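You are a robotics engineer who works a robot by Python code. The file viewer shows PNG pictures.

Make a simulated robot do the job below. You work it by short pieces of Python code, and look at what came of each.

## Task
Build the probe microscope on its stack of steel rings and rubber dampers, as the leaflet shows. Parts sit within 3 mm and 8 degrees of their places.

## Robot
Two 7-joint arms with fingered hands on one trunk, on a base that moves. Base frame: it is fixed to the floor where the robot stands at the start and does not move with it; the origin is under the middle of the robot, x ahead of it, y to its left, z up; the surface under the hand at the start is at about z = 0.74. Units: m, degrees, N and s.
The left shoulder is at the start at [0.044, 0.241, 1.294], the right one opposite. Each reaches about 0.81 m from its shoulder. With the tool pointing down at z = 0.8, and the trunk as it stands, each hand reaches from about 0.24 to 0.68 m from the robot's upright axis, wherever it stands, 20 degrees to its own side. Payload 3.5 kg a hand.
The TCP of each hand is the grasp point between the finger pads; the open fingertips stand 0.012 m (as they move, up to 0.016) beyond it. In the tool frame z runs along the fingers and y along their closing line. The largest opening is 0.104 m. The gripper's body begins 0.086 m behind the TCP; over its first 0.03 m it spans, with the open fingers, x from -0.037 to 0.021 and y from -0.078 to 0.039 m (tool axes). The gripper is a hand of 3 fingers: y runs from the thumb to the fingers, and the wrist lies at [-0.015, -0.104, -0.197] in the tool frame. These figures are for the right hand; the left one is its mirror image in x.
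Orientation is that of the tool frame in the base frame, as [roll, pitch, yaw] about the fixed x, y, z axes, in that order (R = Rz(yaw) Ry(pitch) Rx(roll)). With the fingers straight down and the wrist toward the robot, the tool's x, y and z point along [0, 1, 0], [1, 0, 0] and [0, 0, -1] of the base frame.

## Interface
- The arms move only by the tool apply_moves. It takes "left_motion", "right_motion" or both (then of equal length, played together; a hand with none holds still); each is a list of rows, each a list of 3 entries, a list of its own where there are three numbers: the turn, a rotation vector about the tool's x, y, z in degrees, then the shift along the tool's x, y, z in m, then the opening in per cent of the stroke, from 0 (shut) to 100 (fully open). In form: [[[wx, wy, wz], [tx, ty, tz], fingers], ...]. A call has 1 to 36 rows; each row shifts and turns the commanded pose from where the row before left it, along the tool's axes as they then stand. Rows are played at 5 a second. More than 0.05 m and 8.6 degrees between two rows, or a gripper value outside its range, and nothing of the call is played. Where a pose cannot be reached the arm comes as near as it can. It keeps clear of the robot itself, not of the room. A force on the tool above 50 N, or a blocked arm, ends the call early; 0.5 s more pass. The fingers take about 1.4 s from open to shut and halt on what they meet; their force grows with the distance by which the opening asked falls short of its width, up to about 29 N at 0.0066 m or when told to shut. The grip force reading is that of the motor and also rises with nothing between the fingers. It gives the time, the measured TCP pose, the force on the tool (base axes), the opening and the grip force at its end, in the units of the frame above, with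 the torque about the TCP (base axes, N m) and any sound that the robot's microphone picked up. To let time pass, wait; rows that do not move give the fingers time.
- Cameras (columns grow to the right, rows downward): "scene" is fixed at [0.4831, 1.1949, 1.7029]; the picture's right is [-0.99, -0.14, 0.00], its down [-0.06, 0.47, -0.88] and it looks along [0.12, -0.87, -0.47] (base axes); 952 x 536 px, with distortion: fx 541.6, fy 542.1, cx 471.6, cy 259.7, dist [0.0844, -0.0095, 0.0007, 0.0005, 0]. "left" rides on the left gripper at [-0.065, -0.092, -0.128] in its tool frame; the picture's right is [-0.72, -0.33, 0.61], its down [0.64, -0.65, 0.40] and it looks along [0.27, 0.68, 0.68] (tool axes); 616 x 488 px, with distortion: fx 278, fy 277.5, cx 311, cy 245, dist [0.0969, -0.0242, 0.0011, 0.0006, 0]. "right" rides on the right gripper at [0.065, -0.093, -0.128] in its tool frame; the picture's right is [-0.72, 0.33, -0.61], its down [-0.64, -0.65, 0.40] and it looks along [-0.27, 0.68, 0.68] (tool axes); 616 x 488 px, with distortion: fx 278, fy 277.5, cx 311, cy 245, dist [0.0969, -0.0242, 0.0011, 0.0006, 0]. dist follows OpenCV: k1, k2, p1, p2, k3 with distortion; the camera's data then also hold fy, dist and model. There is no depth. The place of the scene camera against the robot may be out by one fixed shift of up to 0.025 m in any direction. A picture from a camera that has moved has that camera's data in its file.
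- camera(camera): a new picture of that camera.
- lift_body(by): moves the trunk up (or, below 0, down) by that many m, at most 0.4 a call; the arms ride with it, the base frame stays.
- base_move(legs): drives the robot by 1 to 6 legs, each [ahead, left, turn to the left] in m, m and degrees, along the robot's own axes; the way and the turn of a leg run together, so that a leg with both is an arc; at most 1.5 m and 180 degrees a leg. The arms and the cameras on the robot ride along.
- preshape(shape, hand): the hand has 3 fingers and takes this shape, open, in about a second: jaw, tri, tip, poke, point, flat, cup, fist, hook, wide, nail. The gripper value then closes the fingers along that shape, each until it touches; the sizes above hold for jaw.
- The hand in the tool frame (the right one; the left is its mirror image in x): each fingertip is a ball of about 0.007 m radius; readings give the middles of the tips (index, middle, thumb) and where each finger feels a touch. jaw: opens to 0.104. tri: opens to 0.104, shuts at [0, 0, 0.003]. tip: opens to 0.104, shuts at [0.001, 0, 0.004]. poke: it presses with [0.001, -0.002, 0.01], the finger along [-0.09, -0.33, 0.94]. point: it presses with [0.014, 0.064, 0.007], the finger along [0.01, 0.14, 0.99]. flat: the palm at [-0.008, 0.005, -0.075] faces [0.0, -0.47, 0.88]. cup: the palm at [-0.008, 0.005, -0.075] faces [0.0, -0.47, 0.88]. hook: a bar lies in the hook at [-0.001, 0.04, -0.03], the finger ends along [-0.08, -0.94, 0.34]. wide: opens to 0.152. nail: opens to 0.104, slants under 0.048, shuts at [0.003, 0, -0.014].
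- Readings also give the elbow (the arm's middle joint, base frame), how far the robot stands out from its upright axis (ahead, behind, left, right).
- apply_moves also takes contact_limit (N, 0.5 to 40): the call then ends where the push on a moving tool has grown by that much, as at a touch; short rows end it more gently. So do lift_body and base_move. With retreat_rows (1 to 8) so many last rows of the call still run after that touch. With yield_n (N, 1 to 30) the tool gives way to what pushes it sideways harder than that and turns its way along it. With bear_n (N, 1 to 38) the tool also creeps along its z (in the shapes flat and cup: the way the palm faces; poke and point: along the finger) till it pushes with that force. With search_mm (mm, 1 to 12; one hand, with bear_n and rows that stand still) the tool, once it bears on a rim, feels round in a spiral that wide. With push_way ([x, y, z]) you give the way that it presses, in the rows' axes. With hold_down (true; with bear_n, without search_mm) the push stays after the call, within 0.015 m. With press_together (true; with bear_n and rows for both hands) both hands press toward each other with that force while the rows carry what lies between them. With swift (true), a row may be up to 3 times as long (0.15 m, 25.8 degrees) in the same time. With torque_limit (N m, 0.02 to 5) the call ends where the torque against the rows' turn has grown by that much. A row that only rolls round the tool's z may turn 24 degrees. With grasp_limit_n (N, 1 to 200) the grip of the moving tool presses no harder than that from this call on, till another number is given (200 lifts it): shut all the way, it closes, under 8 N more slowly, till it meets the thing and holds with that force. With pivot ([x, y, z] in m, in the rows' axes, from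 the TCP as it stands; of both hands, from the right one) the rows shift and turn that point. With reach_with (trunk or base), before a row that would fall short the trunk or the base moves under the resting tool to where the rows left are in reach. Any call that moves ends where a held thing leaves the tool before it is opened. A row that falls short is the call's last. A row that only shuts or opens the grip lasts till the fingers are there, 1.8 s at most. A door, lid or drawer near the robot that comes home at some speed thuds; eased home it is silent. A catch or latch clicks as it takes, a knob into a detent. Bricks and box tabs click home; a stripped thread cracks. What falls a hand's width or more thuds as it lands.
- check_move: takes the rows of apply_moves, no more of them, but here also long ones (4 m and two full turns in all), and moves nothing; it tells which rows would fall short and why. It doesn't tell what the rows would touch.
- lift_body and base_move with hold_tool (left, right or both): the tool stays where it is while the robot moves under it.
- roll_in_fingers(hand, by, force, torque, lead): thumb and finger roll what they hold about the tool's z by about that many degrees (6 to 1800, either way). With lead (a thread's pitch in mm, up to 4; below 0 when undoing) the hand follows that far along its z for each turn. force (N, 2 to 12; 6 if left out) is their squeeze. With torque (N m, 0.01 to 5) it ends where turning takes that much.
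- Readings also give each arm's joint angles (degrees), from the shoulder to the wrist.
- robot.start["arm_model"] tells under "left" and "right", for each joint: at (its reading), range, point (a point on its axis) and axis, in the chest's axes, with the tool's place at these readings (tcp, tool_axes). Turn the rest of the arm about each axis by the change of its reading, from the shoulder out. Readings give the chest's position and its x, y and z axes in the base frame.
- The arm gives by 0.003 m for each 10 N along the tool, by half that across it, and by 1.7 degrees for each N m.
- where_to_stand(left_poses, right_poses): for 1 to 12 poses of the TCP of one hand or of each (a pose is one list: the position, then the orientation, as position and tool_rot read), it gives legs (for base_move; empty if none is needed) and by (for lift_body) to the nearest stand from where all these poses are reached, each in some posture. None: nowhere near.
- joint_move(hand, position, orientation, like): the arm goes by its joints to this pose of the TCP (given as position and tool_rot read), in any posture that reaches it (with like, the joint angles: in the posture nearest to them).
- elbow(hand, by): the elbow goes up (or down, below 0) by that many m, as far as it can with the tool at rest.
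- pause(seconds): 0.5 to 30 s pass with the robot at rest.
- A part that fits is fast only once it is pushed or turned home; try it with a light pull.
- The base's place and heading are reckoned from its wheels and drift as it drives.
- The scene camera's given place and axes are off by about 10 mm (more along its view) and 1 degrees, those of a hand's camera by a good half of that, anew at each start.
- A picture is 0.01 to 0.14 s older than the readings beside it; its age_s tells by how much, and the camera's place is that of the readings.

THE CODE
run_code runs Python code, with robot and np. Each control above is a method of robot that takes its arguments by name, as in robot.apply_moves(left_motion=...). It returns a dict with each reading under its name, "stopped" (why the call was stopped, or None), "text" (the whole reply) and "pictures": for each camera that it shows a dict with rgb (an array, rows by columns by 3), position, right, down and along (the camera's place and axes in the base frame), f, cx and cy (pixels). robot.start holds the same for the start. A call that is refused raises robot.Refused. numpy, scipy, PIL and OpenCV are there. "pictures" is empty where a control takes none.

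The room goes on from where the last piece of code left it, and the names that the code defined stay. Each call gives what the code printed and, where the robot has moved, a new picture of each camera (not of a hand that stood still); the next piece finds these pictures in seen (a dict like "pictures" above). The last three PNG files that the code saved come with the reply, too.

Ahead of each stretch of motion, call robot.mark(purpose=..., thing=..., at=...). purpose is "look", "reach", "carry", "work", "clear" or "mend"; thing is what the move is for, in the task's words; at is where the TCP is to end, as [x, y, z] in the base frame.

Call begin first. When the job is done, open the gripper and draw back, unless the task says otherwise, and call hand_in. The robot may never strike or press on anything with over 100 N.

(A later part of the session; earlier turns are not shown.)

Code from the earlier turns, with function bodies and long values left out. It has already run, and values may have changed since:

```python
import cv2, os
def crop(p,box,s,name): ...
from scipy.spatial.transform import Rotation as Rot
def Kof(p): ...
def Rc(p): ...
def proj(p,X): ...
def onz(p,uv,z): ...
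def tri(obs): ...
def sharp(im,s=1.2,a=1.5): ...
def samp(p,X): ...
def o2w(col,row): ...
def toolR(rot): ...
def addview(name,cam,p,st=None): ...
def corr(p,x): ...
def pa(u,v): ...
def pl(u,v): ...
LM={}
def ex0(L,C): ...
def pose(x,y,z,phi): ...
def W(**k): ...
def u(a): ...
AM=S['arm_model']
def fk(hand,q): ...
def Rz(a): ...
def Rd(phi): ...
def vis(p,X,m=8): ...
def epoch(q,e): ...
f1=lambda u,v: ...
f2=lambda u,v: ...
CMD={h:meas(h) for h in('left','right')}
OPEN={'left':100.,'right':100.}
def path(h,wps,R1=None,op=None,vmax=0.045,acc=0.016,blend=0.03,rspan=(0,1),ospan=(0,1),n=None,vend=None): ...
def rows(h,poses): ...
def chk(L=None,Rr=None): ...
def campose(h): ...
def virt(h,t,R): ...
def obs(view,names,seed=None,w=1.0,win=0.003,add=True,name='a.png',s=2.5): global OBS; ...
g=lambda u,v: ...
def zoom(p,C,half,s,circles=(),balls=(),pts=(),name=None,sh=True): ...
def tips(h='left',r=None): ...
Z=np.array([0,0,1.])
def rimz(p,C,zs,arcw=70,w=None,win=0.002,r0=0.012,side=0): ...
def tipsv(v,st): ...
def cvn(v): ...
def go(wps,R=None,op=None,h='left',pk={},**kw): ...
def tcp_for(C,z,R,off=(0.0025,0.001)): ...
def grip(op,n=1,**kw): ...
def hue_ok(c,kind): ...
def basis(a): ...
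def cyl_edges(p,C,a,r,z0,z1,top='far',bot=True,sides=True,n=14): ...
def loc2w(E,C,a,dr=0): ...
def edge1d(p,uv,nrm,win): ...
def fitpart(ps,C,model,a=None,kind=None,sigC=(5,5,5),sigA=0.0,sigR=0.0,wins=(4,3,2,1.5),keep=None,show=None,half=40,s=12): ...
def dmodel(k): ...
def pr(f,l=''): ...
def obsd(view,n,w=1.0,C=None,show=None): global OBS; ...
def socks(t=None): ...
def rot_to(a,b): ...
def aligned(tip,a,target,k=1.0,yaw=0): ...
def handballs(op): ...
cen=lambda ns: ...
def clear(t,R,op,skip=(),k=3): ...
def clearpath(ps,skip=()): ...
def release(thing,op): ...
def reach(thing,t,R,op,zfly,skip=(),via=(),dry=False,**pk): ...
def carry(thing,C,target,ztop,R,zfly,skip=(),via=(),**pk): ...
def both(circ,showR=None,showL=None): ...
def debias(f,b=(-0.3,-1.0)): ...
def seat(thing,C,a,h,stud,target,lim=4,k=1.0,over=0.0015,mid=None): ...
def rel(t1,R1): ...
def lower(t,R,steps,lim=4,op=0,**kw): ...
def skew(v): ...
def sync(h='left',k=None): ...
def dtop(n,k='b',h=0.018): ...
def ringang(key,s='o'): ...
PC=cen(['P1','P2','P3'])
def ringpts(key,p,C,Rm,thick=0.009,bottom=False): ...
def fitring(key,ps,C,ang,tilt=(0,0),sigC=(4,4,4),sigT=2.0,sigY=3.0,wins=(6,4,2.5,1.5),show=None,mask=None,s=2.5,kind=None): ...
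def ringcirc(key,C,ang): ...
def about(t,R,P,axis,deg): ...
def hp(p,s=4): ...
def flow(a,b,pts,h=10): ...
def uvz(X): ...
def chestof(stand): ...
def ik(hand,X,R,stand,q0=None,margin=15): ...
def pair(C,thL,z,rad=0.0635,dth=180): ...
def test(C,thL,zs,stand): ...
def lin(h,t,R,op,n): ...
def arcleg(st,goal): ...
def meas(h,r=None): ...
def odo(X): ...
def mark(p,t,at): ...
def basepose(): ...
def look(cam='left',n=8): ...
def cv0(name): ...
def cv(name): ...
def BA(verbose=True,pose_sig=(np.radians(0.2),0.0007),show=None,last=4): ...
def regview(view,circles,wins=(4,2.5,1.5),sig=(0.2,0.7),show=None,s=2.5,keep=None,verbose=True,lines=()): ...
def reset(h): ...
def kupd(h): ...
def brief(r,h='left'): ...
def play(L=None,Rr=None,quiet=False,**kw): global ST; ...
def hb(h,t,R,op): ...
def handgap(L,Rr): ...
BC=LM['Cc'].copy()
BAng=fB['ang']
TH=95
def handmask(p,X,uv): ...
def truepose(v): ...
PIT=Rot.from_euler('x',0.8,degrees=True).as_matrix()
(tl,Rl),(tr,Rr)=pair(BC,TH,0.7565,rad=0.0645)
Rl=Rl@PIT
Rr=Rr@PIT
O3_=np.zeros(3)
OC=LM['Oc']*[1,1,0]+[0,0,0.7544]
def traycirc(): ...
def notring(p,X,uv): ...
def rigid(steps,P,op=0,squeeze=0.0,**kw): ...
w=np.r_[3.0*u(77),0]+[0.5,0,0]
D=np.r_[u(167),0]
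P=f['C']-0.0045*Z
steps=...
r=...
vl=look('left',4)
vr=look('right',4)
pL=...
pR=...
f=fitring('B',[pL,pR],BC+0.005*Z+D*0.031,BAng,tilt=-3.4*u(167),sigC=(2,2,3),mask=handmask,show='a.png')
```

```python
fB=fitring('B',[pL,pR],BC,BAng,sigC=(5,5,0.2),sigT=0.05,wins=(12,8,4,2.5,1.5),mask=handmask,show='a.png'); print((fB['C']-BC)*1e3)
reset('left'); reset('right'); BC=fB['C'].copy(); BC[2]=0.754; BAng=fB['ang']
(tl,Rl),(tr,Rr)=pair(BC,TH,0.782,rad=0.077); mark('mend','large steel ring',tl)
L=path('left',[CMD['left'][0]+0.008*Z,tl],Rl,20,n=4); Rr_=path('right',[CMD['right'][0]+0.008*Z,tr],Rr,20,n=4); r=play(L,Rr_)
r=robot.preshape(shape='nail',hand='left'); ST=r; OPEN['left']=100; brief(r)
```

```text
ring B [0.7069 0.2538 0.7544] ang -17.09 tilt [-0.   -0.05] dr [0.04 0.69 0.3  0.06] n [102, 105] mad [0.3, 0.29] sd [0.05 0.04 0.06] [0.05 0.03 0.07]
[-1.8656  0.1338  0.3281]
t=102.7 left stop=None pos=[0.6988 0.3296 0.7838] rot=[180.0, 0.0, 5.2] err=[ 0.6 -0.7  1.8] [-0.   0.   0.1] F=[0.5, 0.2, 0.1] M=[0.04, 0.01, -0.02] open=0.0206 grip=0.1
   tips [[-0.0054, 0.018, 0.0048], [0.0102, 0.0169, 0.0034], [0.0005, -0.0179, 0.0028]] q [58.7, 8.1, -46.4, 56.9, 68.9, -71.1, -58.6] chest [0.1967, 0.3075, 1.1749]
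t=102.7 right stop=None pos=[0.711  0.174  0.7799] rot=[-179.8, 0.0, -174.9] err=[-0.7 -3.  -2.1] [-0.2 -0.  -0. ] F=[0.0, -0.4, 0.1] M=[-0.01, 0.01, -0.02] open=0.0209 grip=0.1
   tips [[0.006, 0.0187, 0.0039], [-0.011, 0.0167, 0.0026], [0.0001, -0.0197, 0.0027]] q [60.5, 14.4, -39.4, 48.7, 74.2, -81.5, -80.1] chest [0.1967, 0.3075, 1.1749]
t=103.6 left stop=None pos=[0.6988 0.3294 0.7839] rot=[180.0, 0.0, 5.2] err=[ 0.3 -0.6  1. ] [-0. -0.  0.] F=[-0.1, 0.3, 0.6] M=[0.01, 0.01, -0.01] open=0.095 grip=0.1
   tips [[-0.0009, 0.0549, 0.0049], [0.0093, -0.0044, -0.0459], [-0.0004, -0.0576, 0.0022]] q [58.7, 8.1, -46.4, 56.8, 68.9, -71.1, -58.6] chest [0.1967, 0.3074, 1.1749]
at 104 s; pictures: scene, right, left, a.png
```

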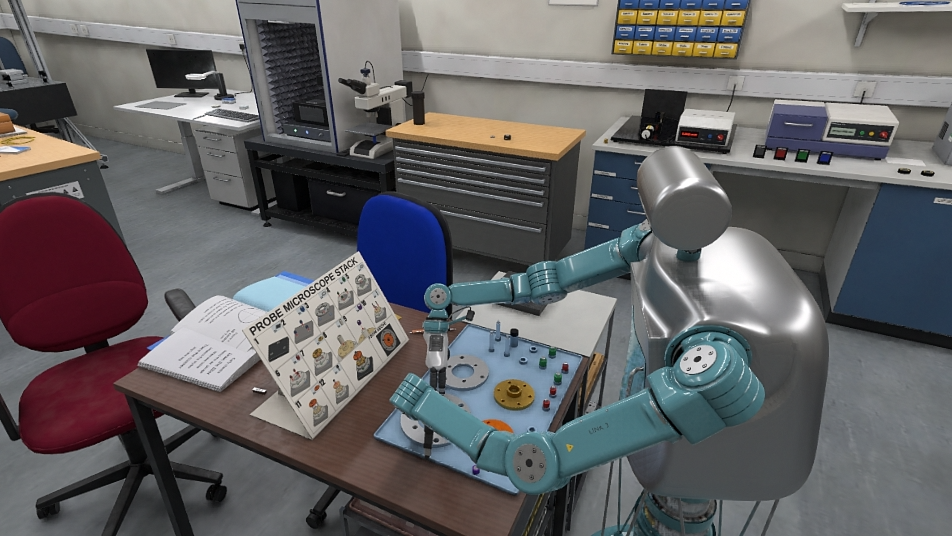

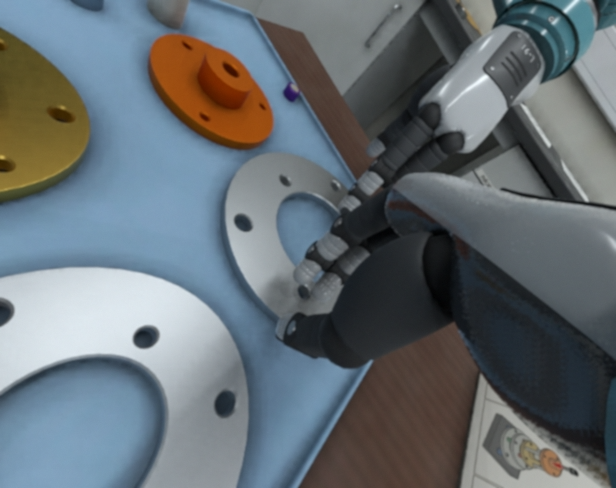

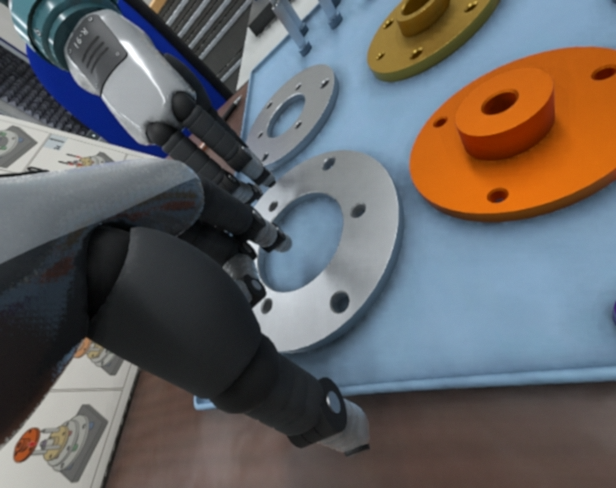

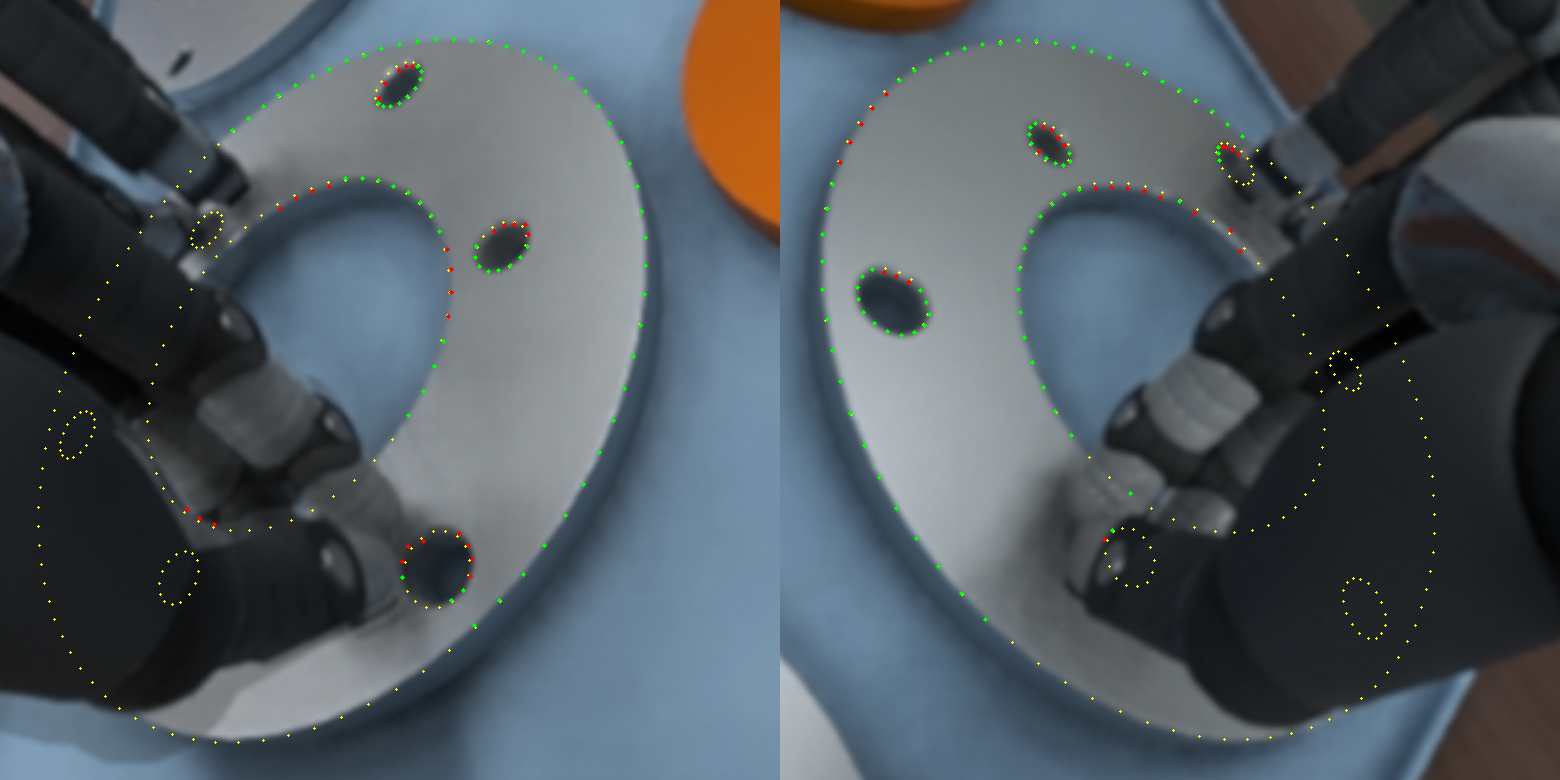

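```python
r=grip(46,n=2)
vl=look('left',10); vr=look('right',10)
br=lambda p:dict(p,rgb=(255*(p['rgb']/255.)**0.6).astype(np.uint8))
t,R=meas('left')
zoom(br(cv(vl)),t+0.01*Z,90,6,balls=[(x,0.007) for x in tips()],name='a.png'); zoom(br(cv(vr)),t+0.01*Z,60,9,balls=[(x,0.007) for x in tips()],name='b.png');
```

```text
t=108.0 left stop=None pos=[0.6988 0.3295 0.7838] rot=[180.0, 0.0, 5.2] err=[ 0.3 -0.5  0.9] [-0. -0.  0.] F=[0.4, 0.5, 0.1] M=[0.02, 0.02, 0.01] open=0.0481 grip=0.1
   tips [[-0.0008, 0.0304, -0.0139], [0.0088, -0.0036, -0.047], [-0.0003, -0.0321, -0.0138]] q [58.7, 8.1, -46.4, 56.8, 68.9, -71.1, -58.6] chest [0.1967, 0.3074, 1.1749]
   > left_mean force: [-0.13, -0.1, -0.08]
at 108 s; pictures: scene, left, a.png, b.png
```

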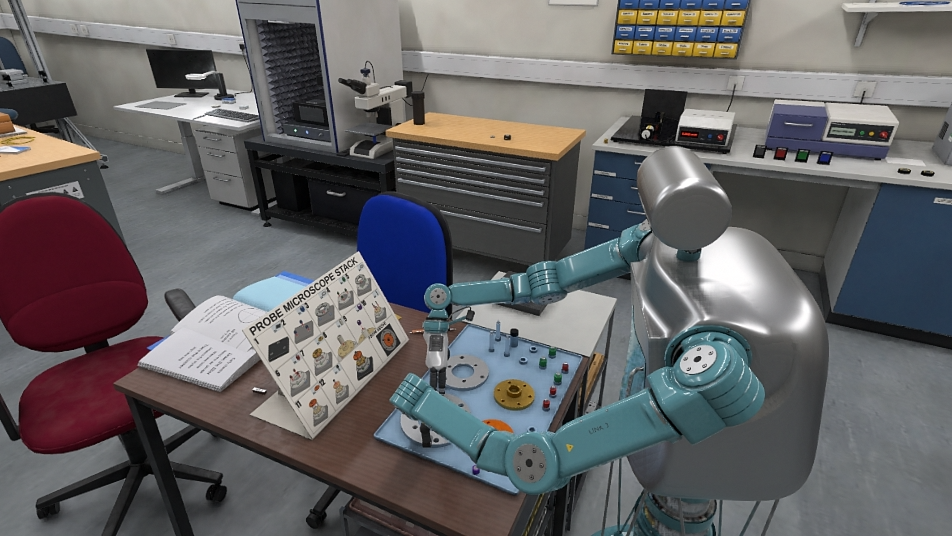

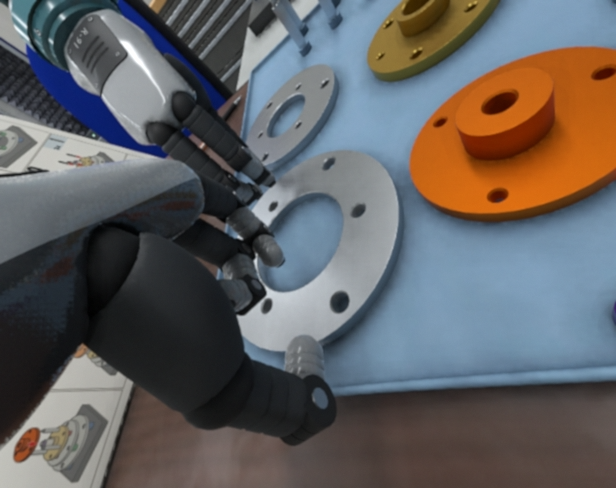

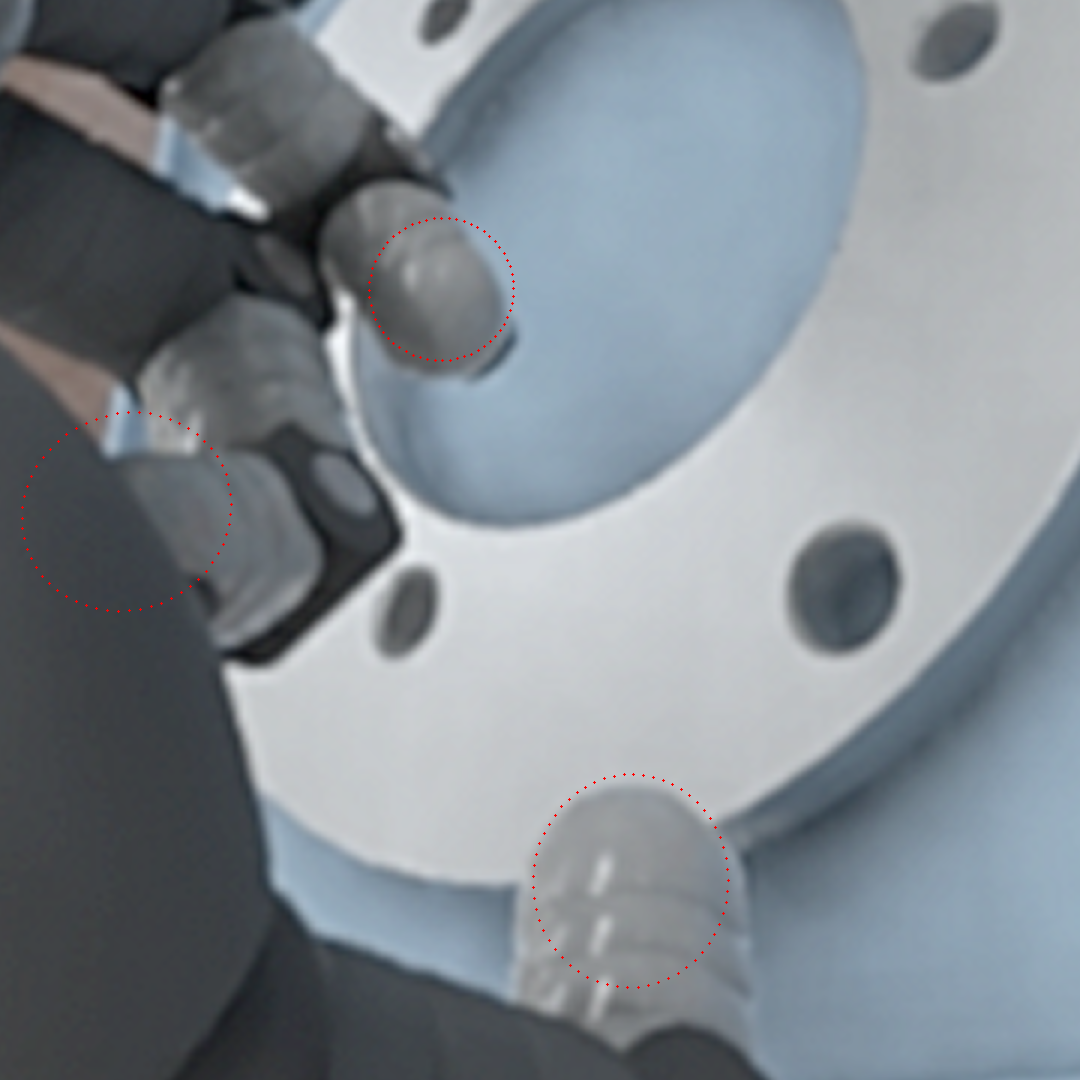

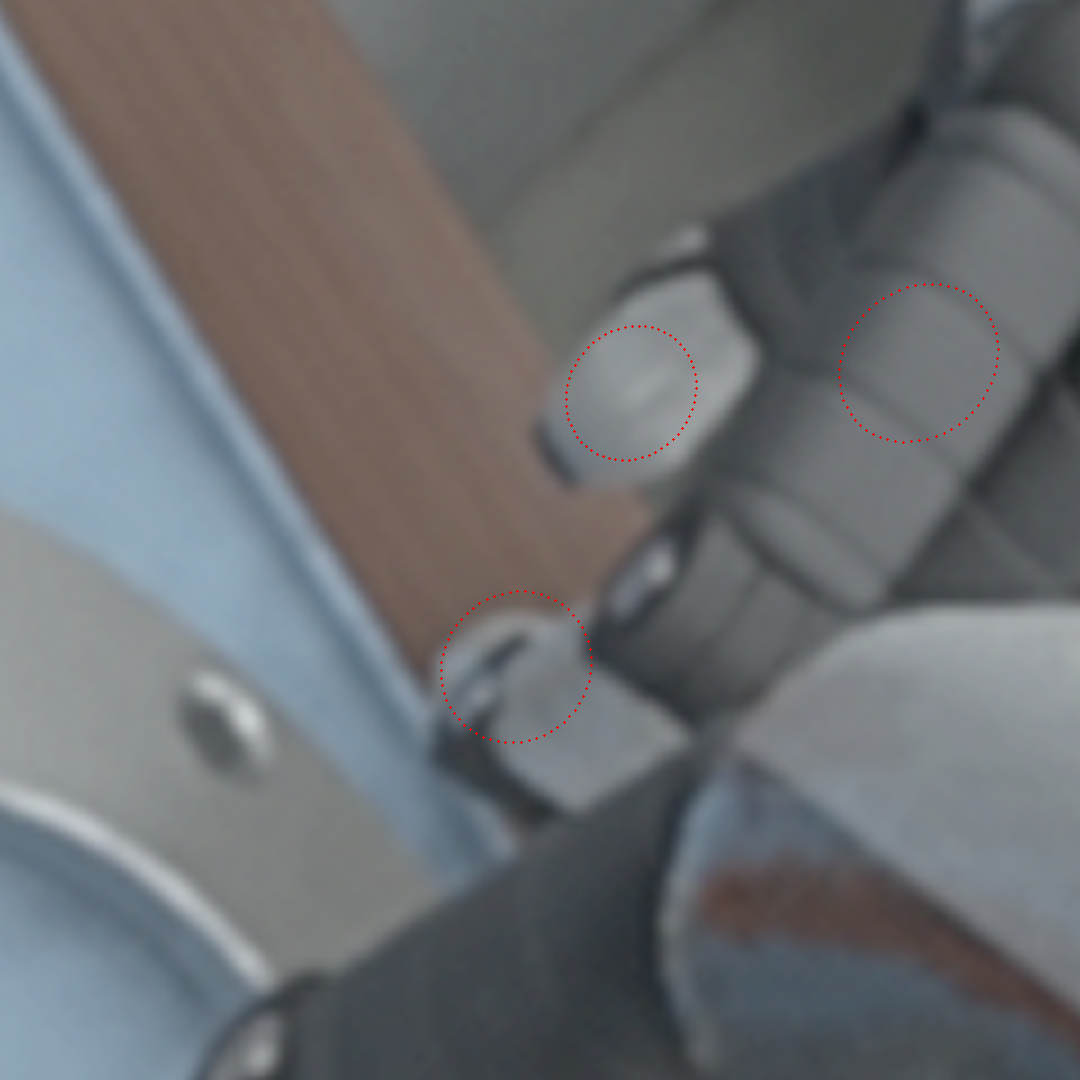

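```python
import inspect
print(ST['text'] if 'text' in ST else ST)
from PIL import Image
for c in ['scene','left','right']:
    r=robot.camera(camera=c)
    Image.fromarray(r['pictures'][c]['rgb']).save(f'cur_{c}.png')
```

```text
time_s: 108.0
left_position: [0.7004, 0.3399, 0.7838]
left_tool_rot: [180.0, 0.0, 5.2]
left_force: [0.4, 0.5, 0.1]
left_mean force: [-0.13, -0.1, -0.08]
left_moment: [0.02, 0.02, 0.01]
left_opening: 0.0481
left_finger_force: 0.1
left_shape: nail
left_fingertips: [[-0.0008, 0.0304, -0.0139], [0.0088, -0.0036, -0.047], [-0.0003, -0.0321, -0.0138]]
left_joint angles: [58.7, 8.1, -46.4, 56.8, 68.9, -71.1, -58.6]
left_elbow: [0.4544, 0.5684, 0.9922]
right_position: [0.713, 0.1844, 0.7799]
right_tool_rot: [-179.8, 0.0, -175.0]
right_force: [0.2, -0.4, -0.8]
right_mean force: [0.06, -0.05, -0.2]
right_moment: [0.02, 0.02, -0.02]
right_opening: 0.0209
right_finger_force: 0.1
right_shape: jaw
right_fingertips: [[0.006, 0.0187, 0.0039], [-0.011, 0.0167, 0.0026], [0.0001, -0.0197, 0.0027]]
right_joint angles: [60.4, 14.4, -39.4, 48.7, 74.2, -81.5, -80.1]
right_elbow: [0.4668, 0.0148, 1.0062]
left joints allow a turn about the tool's z of: [20.0, -160.0]
trunk travel left (down, up): [-0.269, 0.485]
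robot x, y, heading: [0.141, 0.3075, 0.7]
stands out: [0.636, 0.24, 0.339, 0.371]
chest position: [0.1967, 0.3074, 1.1749]
chest axes: [[0.988, 0.0118, -0.1538], [-0.0119, 0.9999, 0.0], [0.1538, 0.0018, 0.9881]]
at 108 s; pictures: cur_scene.png, cur_left.png, cur_right.png
```

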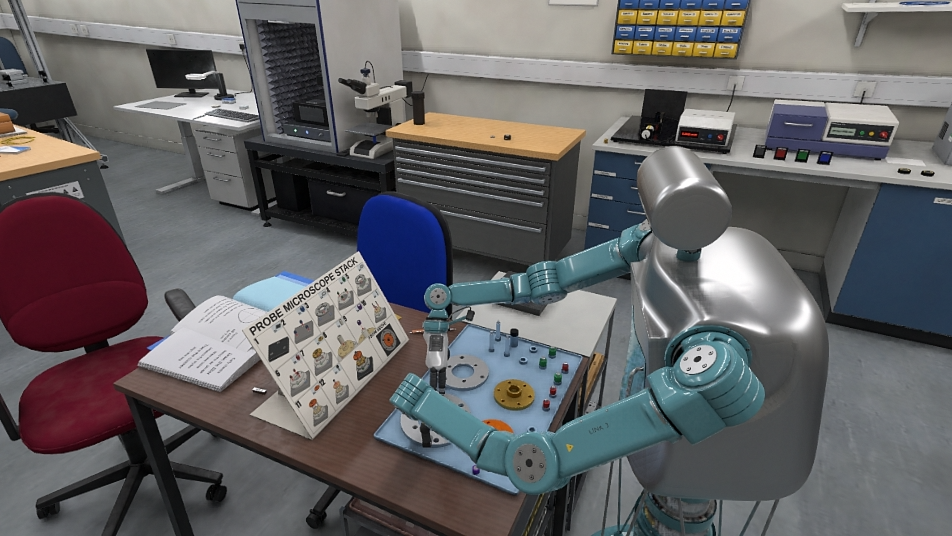

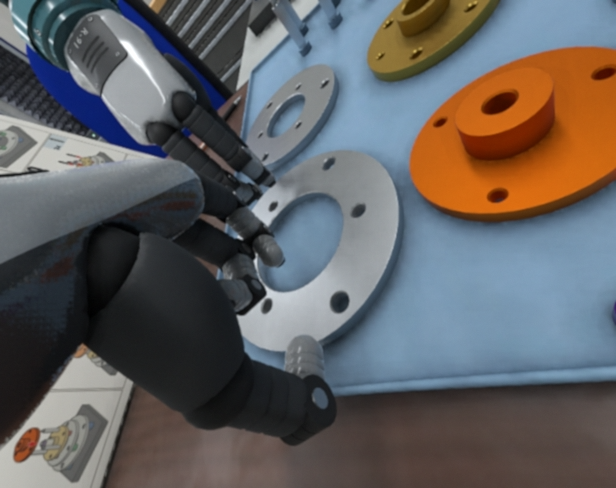

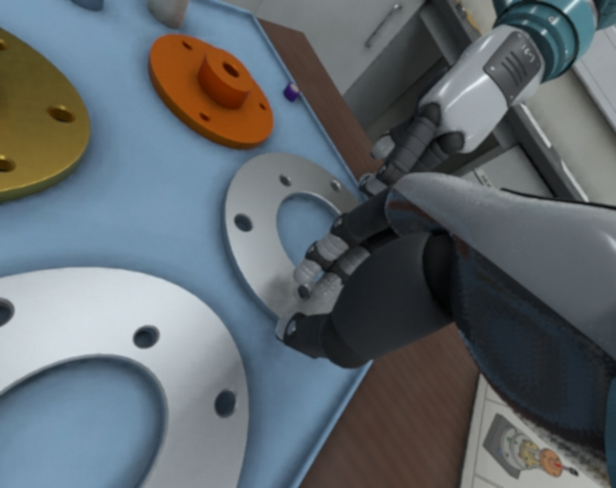

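```python
print(CMD,OPEN)
vl=look('left'); vr=look('right')
pL=cv(vl); pR=cv(vr)
crop(sharp(pL['rgb'],1.2,0.8),(180,170,420,460),3.5,'a.png')
crop(sharp(pR['rgb'],1.2,0.8),(240,80,520,380),3.5,'b.png')
```

```text
{'left': (array([0.6987, 0.3298, 0.7832]), array([[ 0.9961,  0.0878, -0.0001],
       [ 0.0878, -0.9961,  0.0002],
       [-0.    , -0.0002, -1.    ]])), 'right': (array([0.711 , 0.174 , 0.7799]), array([[-0.9962, -0.0868,  0.0002],
       [-0.0868,  0.9962, -0.0017],
       [-0.    , -0.0017, -1.    ]]))} {'left': 46, 'right': np.float64(20.0)}
at 108 s; pictures: a.png, b.png
```

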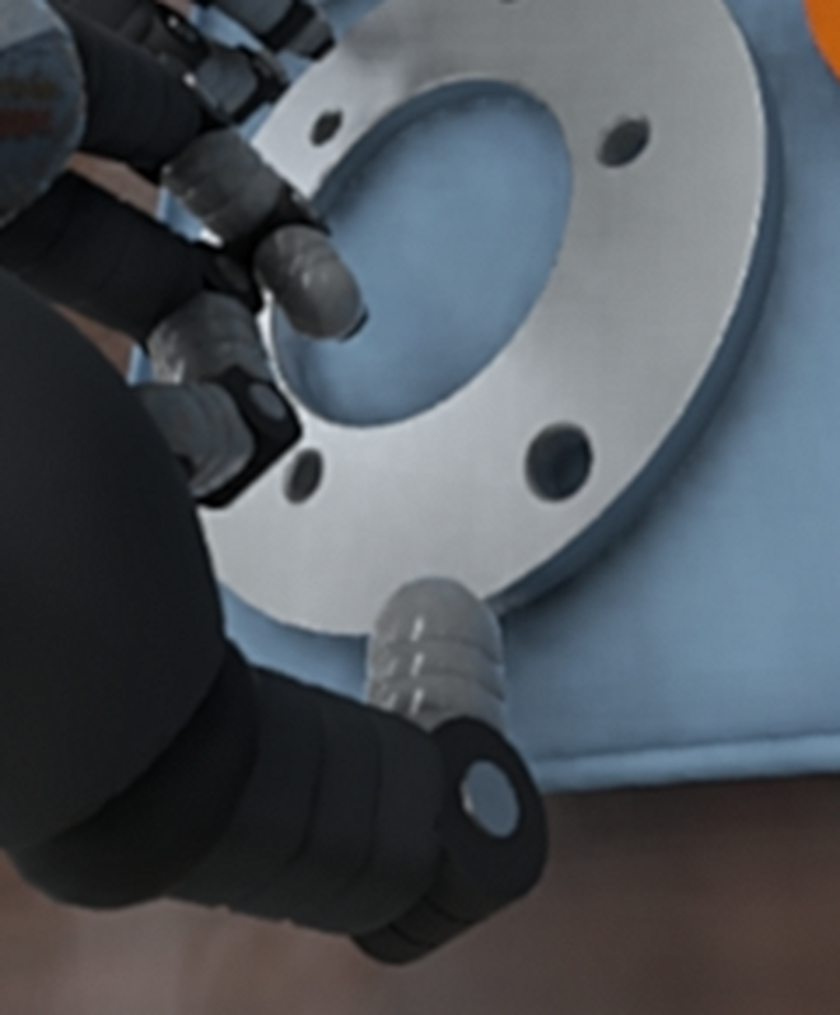

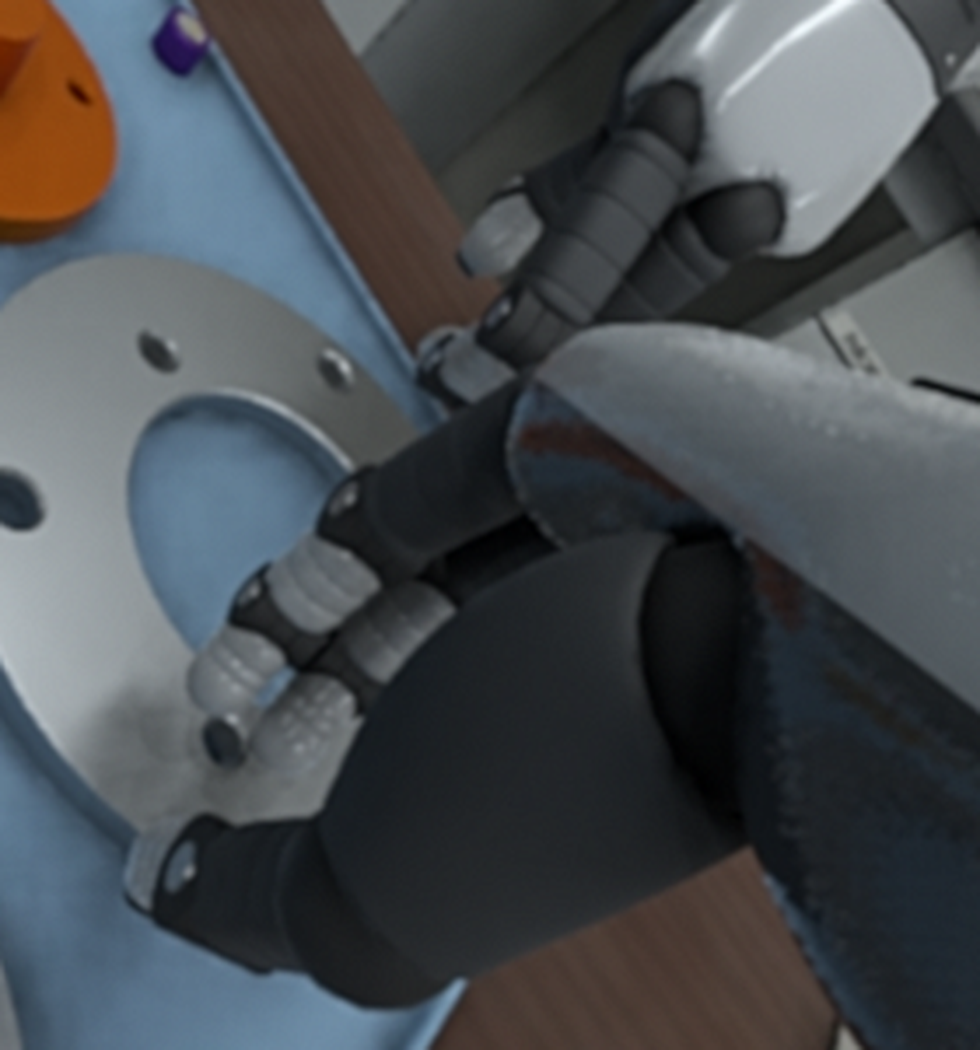

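```python
t,R=meas('left')
def ray(p,uv):
    X=onz(p,np.array([uv],float),p['position'][2]-0.1) if True else None
    X=np.array(X).reshape(-1,3)[0]; d=X-p['position']; return d/np.linalg.norm(d)
def tri2(pa,ua,pb,ub):
    A=np.zeros((3,3));b=np.zeros(3)
    for p,uv in((pa,ua),(pb,ub)):
        d=ray(p,uv); M=np.eye(3)-np.outer(d,d); A+=M; b+=M@p['position']
    X=np.linalg.solve(A,b); return X,[np.linalg.norm(proj(p,X)[0]-uv).round(1) for p,uv in((pa,ua),(pb,ub))]
for n,a,b in[('PIP',(241.4,200),(380.9,169.1)),('DIP',(267.1,230),(363.4,180.6))]:
    X,e=tri2(pL,a,pR,b); print(n,(R.T@(X-t)*1e3).round(1),e)
def onx(p,uv,x):
    d=R.T@ray(p,uv); o=R.T@(p['position']-t); return (o+d*(x-o[0])/d[0])*1e3
for x in(-0.006,-0.008,-0.010): print(x,'thumb IP',onx(pL,(320,398),x).round(1),'DIP',onx(pL,(267.1,230),x-0.001).round(1),'PIP',onx(pL,(241.4,200),x-0.003).round(1))
print('index nail tip',onx(pL,(180+366/3.5,170+318/3.5),-0.001).round(1), onx(pL,(180+350/3.5,170+337/3.5),-0.001).round(1))
T=tips('left')
zoom(pL,T[0],35,12,balls=[(c,0.007) for c in T],name='a.png')
zoom(pL,T[2],55,8,balls=[(c,0.007) for c in T],name='b.png')
zoom(pR,T[2],45,10,balls=[(c,0.007) for c in T],name='c.png')
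print(handballs(46)*1e3)
```

```text
Traceback (most recent call last):
  File "code2", line 20, in onz
    d=ray(p,uv); t=(z-p['position'][2])/d[:,2]; return p['position']+d*t[:,None]
  File "code71", line 3, in ray
    X=onz(p,np.array([uv],float),p['position'][2]-0.1) if True else None
      ~~~^^^^^^^^^^^^^^^^^^^^^^^^^^^^^^^^^^^^^^^^^^^^^
  File "code2", line 20, in onz
    d=ray(p,uv); t=(z-p['position'][2])/d[:,2]; return p['position']+d*t[:,None]
  File "code71", line 3, in ray
    X=onz(p,np.array([uv],float),p['position'][2]-0.1) if True else None
            ~~~~~~~~^^^^^^^^^^^^
ValueError: setting an array element with a sequence. The requested array would exceed the maximum number of dimension of 64.
at 108 s; pictures: none, as the robot has not moved
```

```python
def ray(p,uv):
    uv=np.array(uv,float).reshape(-1,1,2)
    n=cv2.undistortPointsIter(uv,Kof(p),np.array(p['dist'],float),None,None,(3,50,1e-10)).reshape(-1,2)
    d=np.c_[n,np.ones(len(n))]@Rc(p); return d/np.linalg.norm(d,axis=1)[:,None]
t,R=meas('left')
for n,a,b in[('PIP',(241.4,200),(380.9,169.1)),('DIP',(267.1,230),(363.4,180.6))]:
    X,e=tri([(pL,a),(pR,b)]); print(n,(R.T@(X-t)*1e3).round(1),e)
def onx(p,uv,x,h='left'):
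    t,R=meas(h); d=R.T@ray(p,uv)[0]; o=R.T@(p['position']-t); return (o+d*(x-o[0])/d[0])*1e3
for x in(-0.006,-0.008,-0.010): print(x,'thumb IP',onx(pL,(320,398),x).round(1),'DIP',onx(pL,(267.1,230),x-0.001).round(1),'PIP',onx(pL,(241.4,200),x-0.003).round(1))
print('index nail tip',onx(pL,(180+366/3.5,170+318/3.5),-0.001).round(1), onx(pL,(180+350/3.5,170+337/3.5),-0.001).round(1))
T=tips('left')
zoom(pL,T[0],35,12,balls=[(c,0.007) for c in T],name='a.png')
zoom(pL,T[2],55,8,balls=[(c,0.007) for c in T],name='b.png')
zoom(pR,T[2],45,10,balls=[(c,0.007) for c in T],name='c.png')
print((handballs(46)*1e3).round(1))
```

```text
PIP [ -7.7  54.1 -38.5] [array([-0.4,  0.1]), array([-0.3, -0.1])]
DIP [ -5.2  44.3 -17.4] [array([ 0.9, -0.3]), array([0.7, 0.2])]
-0.006 thumb IP [ -6.  -54.7 -22.1] DIP [ -7.   39.3 -21.4] PIP [ -9.   51.3 -39.8]
-0.008 thumb IP [ -8.  -55.8 -25.3] DIP [ -9.   34.8 -24.6] PIP [-11.   46.3 -42.5]
-0.01 thumb IP [-10.  -56.9 -28.4] DIP [-11.   30.4 -27.8] PIP [-13.   41.2 -45.2]
index nail tip [-1.  27.6 -4.4] [ -1.   19.4 -11.3]
[[  -5.5   31.4    3.     8. ]
 [  -5.5   33.     0.5    8.1]
 [  -5.5   34.5   -2.     8.2]
 [  -5.5   36.1   -4.5    8.4]
 [  -5.5   37.7   -7.     8.5]
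 [  -5.5   37.7   -7.     8.5]
 [  -5.5   38.9  -12.8    8.8]
 [  -5.5   40.2  -18.5    9. ]
 [  -5.5   41.4  -24.2    9.2]
 [  -5.5   42.7  -30.     9.5]
 [  -5.5   42.7  -30.     9.5]
 [  -5.5   39.2  -42.     9.9]
 [  -5.5   35.8  -54.    10.2]
 [  -5.5   32.4  -66.    10.6]
 [  -5.5   29.   -78.    11. ]
 [  12.    31.4    3.     8. ]
 [  12.    33.     0.5    8.1]
 [  12.    34.5   -2.     8.2]
 [  12.    36.1   -4.5    8.4]
 [  12.    37.7   -7.     8.5]
 [  12.    37.7   -7.     8.5]
 [  12.    38.9  -12.8    8.8]
 [  12.    40.2  -18.5    9. ]
 [  12.    41.4  -24.2    9.2]
 [  12.    42.7  -30.     9.5]
 [  12.    42.7  -30.     9.5]
 [  12.    39.2  -42.     9.9]
 [  12.    35.8  -54.    10.2]
 [  12.    32.4  -66.    10.6]
 [  12.    29.   -78.    11. ]
 [   0.   -31.4    2.     8.5]
 [   0.   -32.8   -2.5    8.8]
 [   0.   -34.2   -7.     9. ]
 [   0.   -35.6  -11.5    9.2]
 [   0.   -37.   -16.     9.5]
 [   0.   -37.   -16.     9.5]
 [   0.   -37.4  -24.5   10.4]
 [   0.   -37.8  -33.    11.2]
 [   0.   -38.3  -41.5   12.1]
 [   0.   -38.7  -50.    13. ]
 [   0.   -38.7  -50.    13. ]
 [   0.   -35.5  -60.    13.2]
 [   0.   -32.4  -70.    13.5]
 [   0.   -29.2  -80.    13.8]
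 [   0.   -26.   -90.    14. ]
 [   3.    10.   -90.    20. ]
 [ -65.   -92.  -128.    30. ]
 [  15.  -104.  -197.    55. ]
 [   0.   -60.  -140.    40. ]]
at 108 s; pictures: a.png, b.png, c.png
```

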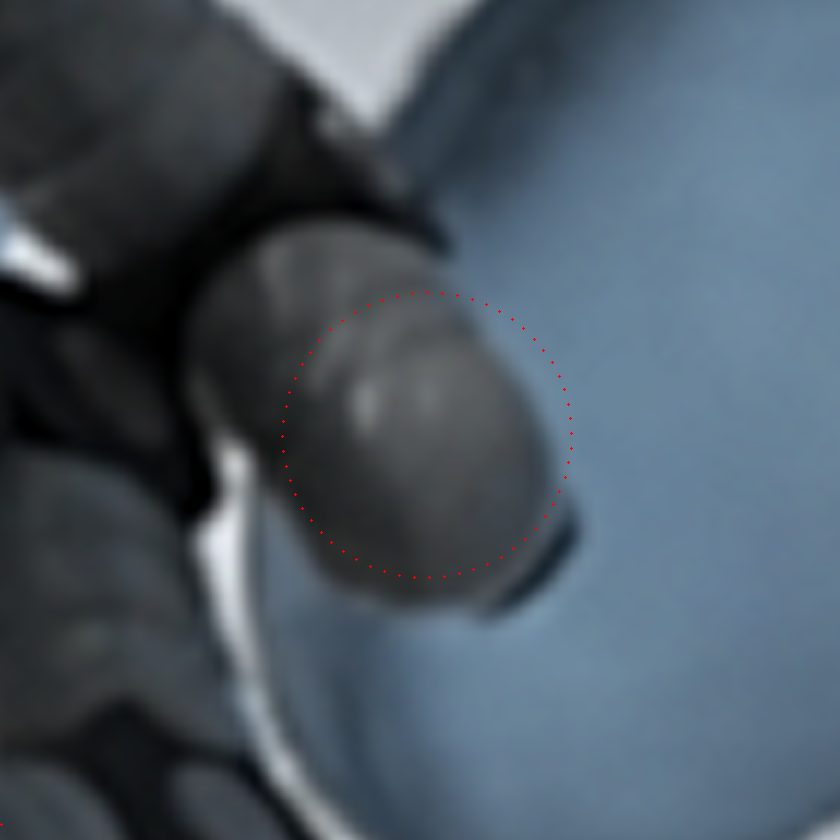

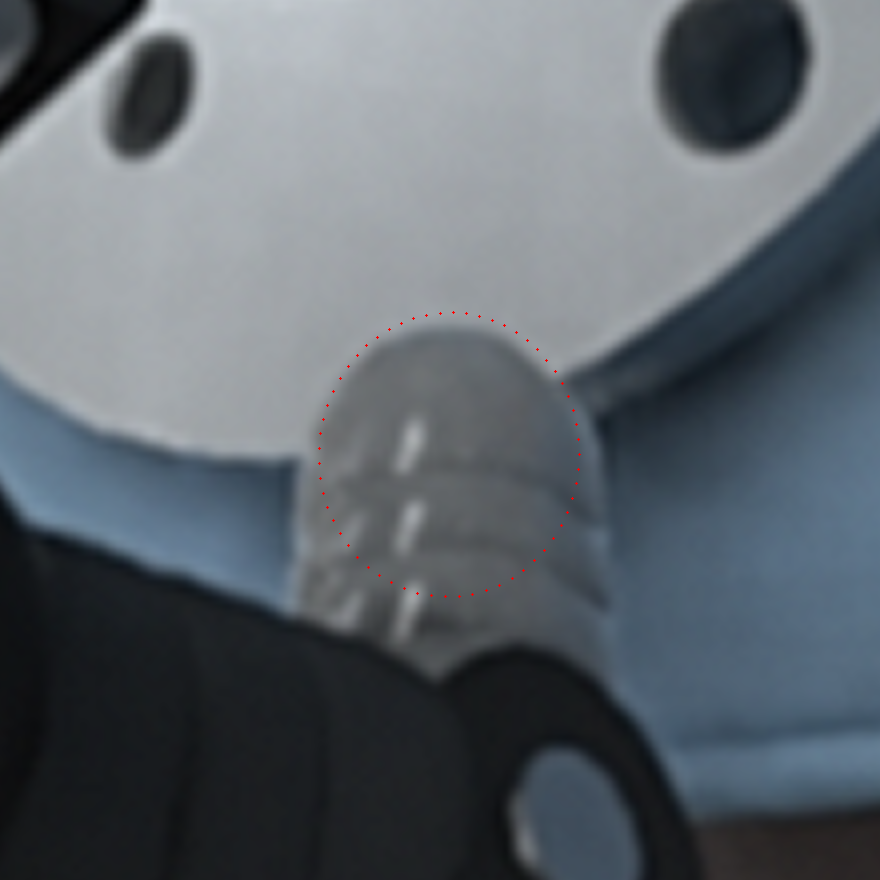

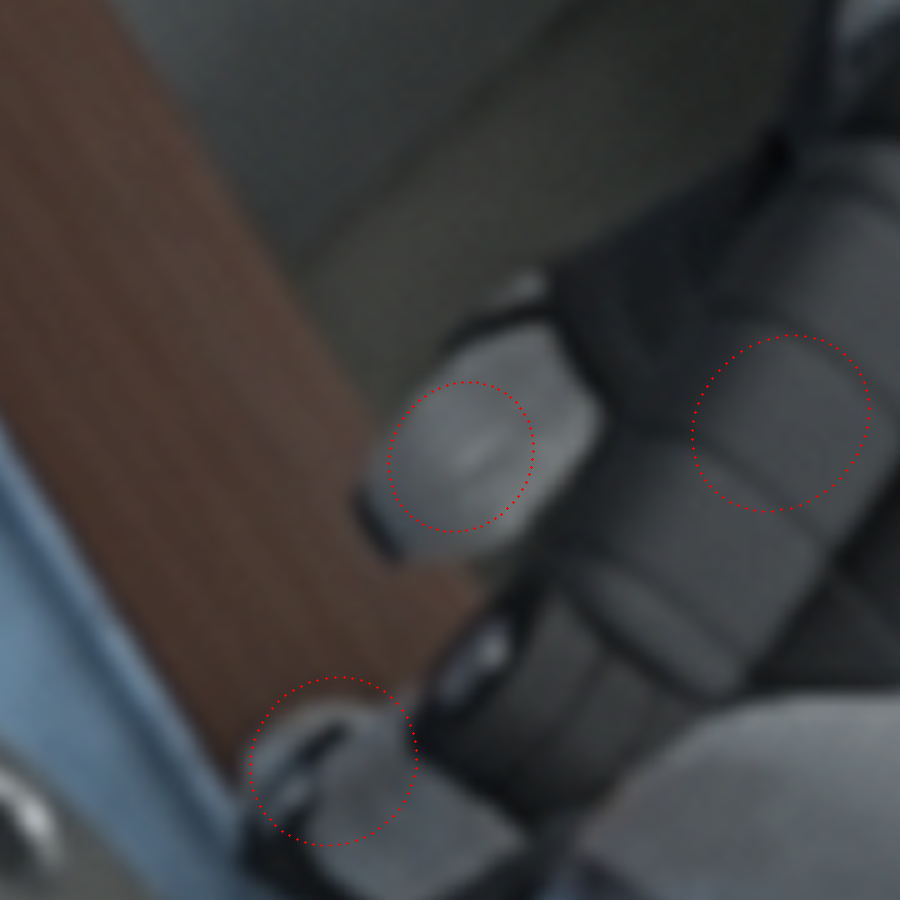

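```python
crop(sharp(pL['rgb'],1.2,0.8),(330,350,450,420),8,'a.png')
g=pL['rgb'].astype(float).mean(2)
for c in (350,400,500):
    print(c,[(r,int(g[r,c-4:c+5].mean())) for r in range(366,400)])
print('mid PIP',onx(pL,(238,247),0.003).round(1),onx(pL,(238,247),0.005).round(1))
f=fitring('B',[pL,pR],BC,BAng,sigT=0.1,sigC=(3,3,0.5),mask=handmask,show='b.png')
print(BC,BAng,uvz(BC))
```

```text
350 [(366, 109), (367, 108), (368, 108), (369, 108), (370, 107), (371, 108), (372, 107), (373, 106), (374, 105), (375, 105), (376, 106), (377, 105), (378, 105), (379, 104), (380, 103), (381, 100), (382, 96), (383, 92), (384, 87), (385, 91), (386, 104), (387, 114), (388, 117), (389, 115), (390, 109), (391, 100), (392, 91), (393, 82), (394, 69), (395, 52), (396, 39), (397, 36), (398, 37), (399, 38)]
400 [(366, 133), (367, 132), (368, 130), (369, 128), (370, 127), (371, 126), (372, 126), (373, 124), (374, 123), (375, 120), (376, 117), (377, 113), (378, 108), (379, 102), (380, 99), (381, 108), (382, 121), (383, 127), (384, 129), (385, 128), (386, 123), (387, 114), (388, 105), (389, 95), (390, 81), (391, 60), (392, 41), (393, 34), (394, 35), (395, 36), (396, 36), (397, 37), (398, 39), (399, 40)]
500 [(366, 117), (367, 116), (368, 113), (369, 110), (370, 108), (371, 103), (372, 100), (373, 107), (374, 120), (375, 130), (376, 134), (377, 135), (378, 133), (379, 129), (380, 125), (381, 117), (382, 109), (383, 99), (384, 87), (385, 68), (386, 48), (387, 35), (388, 34), (389, 37), (390, 39), (391, 42), (392, 44), (393, 46), (394, 49), (395, 51), (396, 52), (397, 54), (398, 55), (399, 57)]
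mid PIP [  3.   24.  -37.3] [  5.   27.3 -35. ]
ring B [0.7075 0.2539 0.7524] ang -17.69 tilt [ 0.06 -0.16] dr [ 0.38  0.57  0.54 -0.47] n [154, 117] mad [0.38, 0.35] sd [0.05 0.04 0.05] [0.06 0.05 0.05]
[0.7069 0.2538 0.754 ] -17.094468254360407 [[0.603 0.447 0.754]]
at 108 s; pictures: a.png, b.png
```

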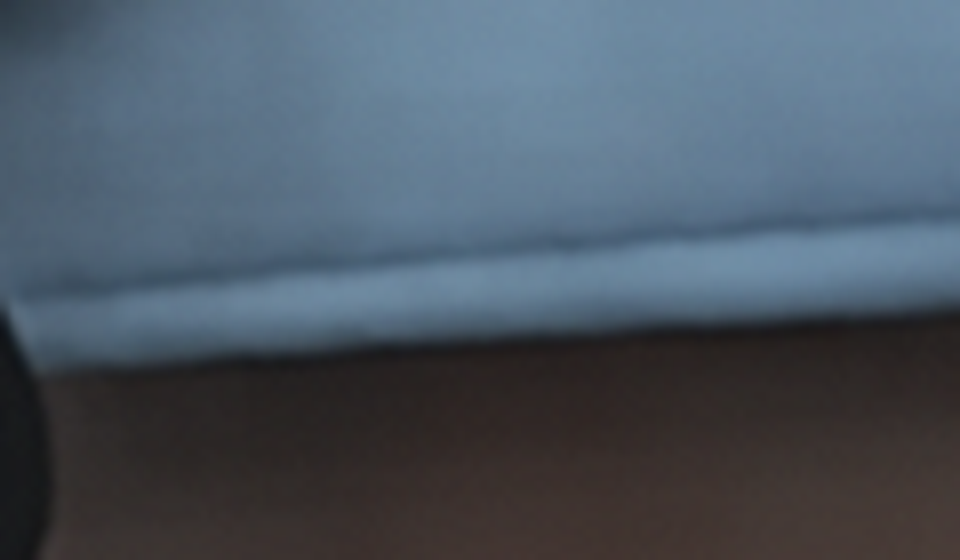

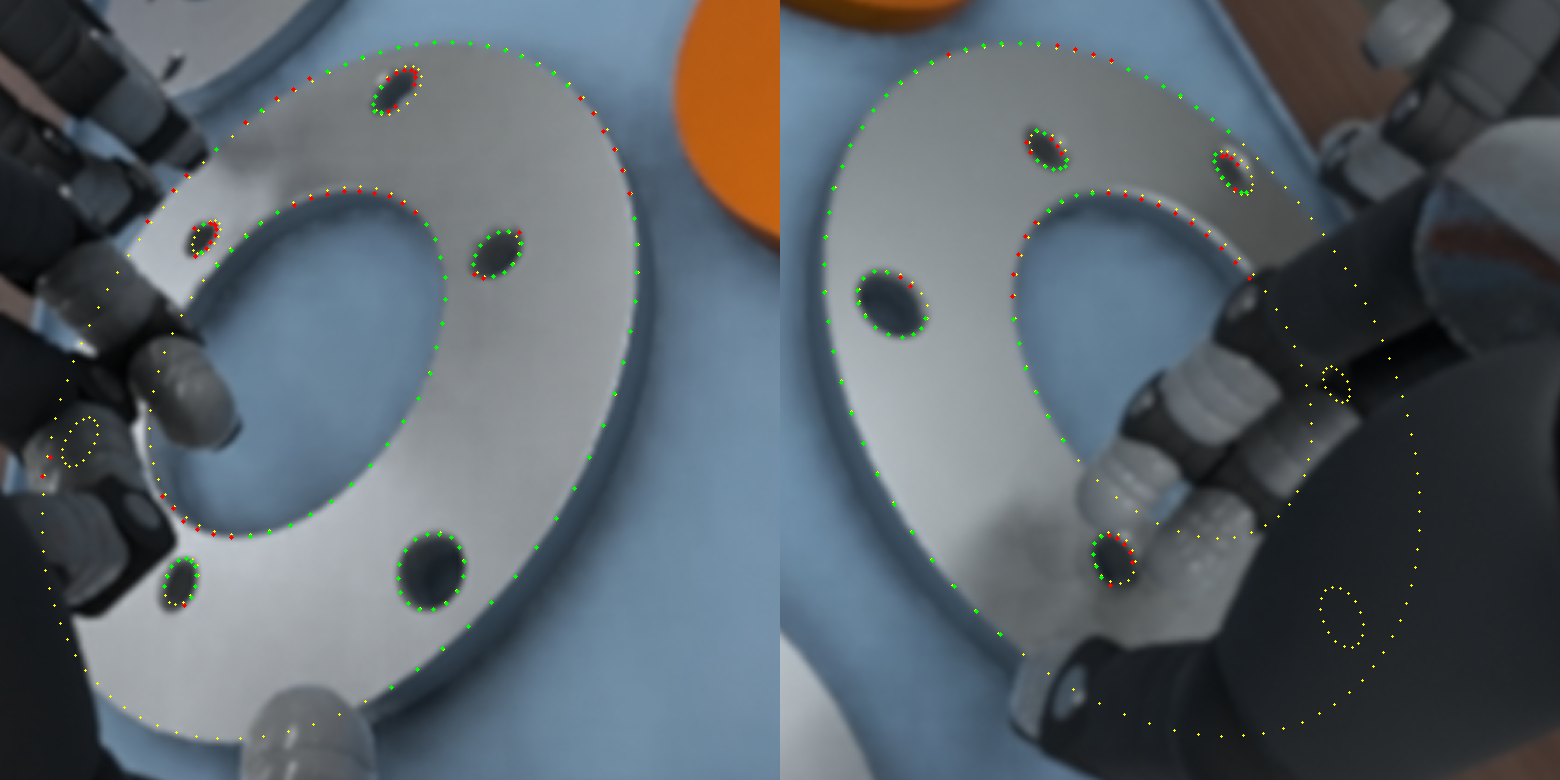

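```python
for z in(0.746,0.749):
    print(z,uvz(onz(pL,[(350,384.7),(350,394.3),(400,380.3),(400,390.6),(500,372.5),(500,385.2)],z)).round(4).tolist())
def pair2(C,phiL,z,s,rad=0.0640):
    RL,RR=Rd(phiL),Rd(phiL+180); e=u(phiL+180); n=u(phiL+90)
    return (np.r_[C[:2]+rad*e+s*n,z]-RL@[-0.0005,-0.0008,0],RL),(np.r_[C[:2]-rad*e-s*n,z]-RR@[0.0005,-0.0008,0],RR)
for ph in(-85,-78,-70):
  for s in(0.007,):
    (tl,RL),(tr,RR)=pair2(BC,ph,0.7395,s)
    print(ph,s,'thumb IP',uvz(tl+RL@[0,-0.056,-0.023]),'tip',uvz(tl+RL@[0,-0.025,-0.0055]),'right thumb IP dist to small ring',np.linalg.norm((tr+RR@[0,-0.056,0])[:2]-Sc[:2]),np.linalg.norm((tr+RR@[0,-0.040,0])[:2]-Sc[:2]))
    for st,C,z,dp in(((*basepose()[:3],-0.12),BC,0.7395,0),((-0.045,-0.305,0,-0.12),PC,0.777,-1.5),((-0.045,-0.305,0,-0.12),PC,0.83,-1.5)):
        for h,(t,R) in zip(('left','right'),pair2(C,ph+dp,z,s)):
            q,e,el=ik(h,t,R,st); print('    ',h,z,round(e,1),np.round(q).astype(int))
print(AM['left']['range'],AM['right']['range'])
```

```text
0.746 [[0.571, 0.556, 0.746], [0.571, 0.56, 0.746], [0.542, 0.556, 0.746], [0.543, 0.56, 0.746], [0.499, 0.556, 0.746], [0.501, 0.561, 0.746]]
0.749 [[0.569, 0.556, 0.749], [0.569, 0.56, 0.749], [0.541, 0.556, 0.749], [0.542, 0.561, 0.749], [0.499, 0.556, 0.749], [0.501, 0.561, 0.749]]
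Traceback (most recent call last):
  File "code75", line 9, in <module>
    print(ph,s,'thumb IP',uvz(tl+RL@[0,-0.056,-0.023]),'tip',uvz(tl+RL@[0,-0.025,-0.0055]),'right thumb IP dist to small ring',np.linalg.norm((tr+RR@[0,-0.056,0])[:2]-Sc[:2]),np.linalg.norm((tr+RR@[0,-0.040,0])[:2]-Sc[:2]))
                                                                                                                                                                       ^^
NameError: name 'Sc' is not defined
at 108 s; pictures: none, as the robot has not moved
```

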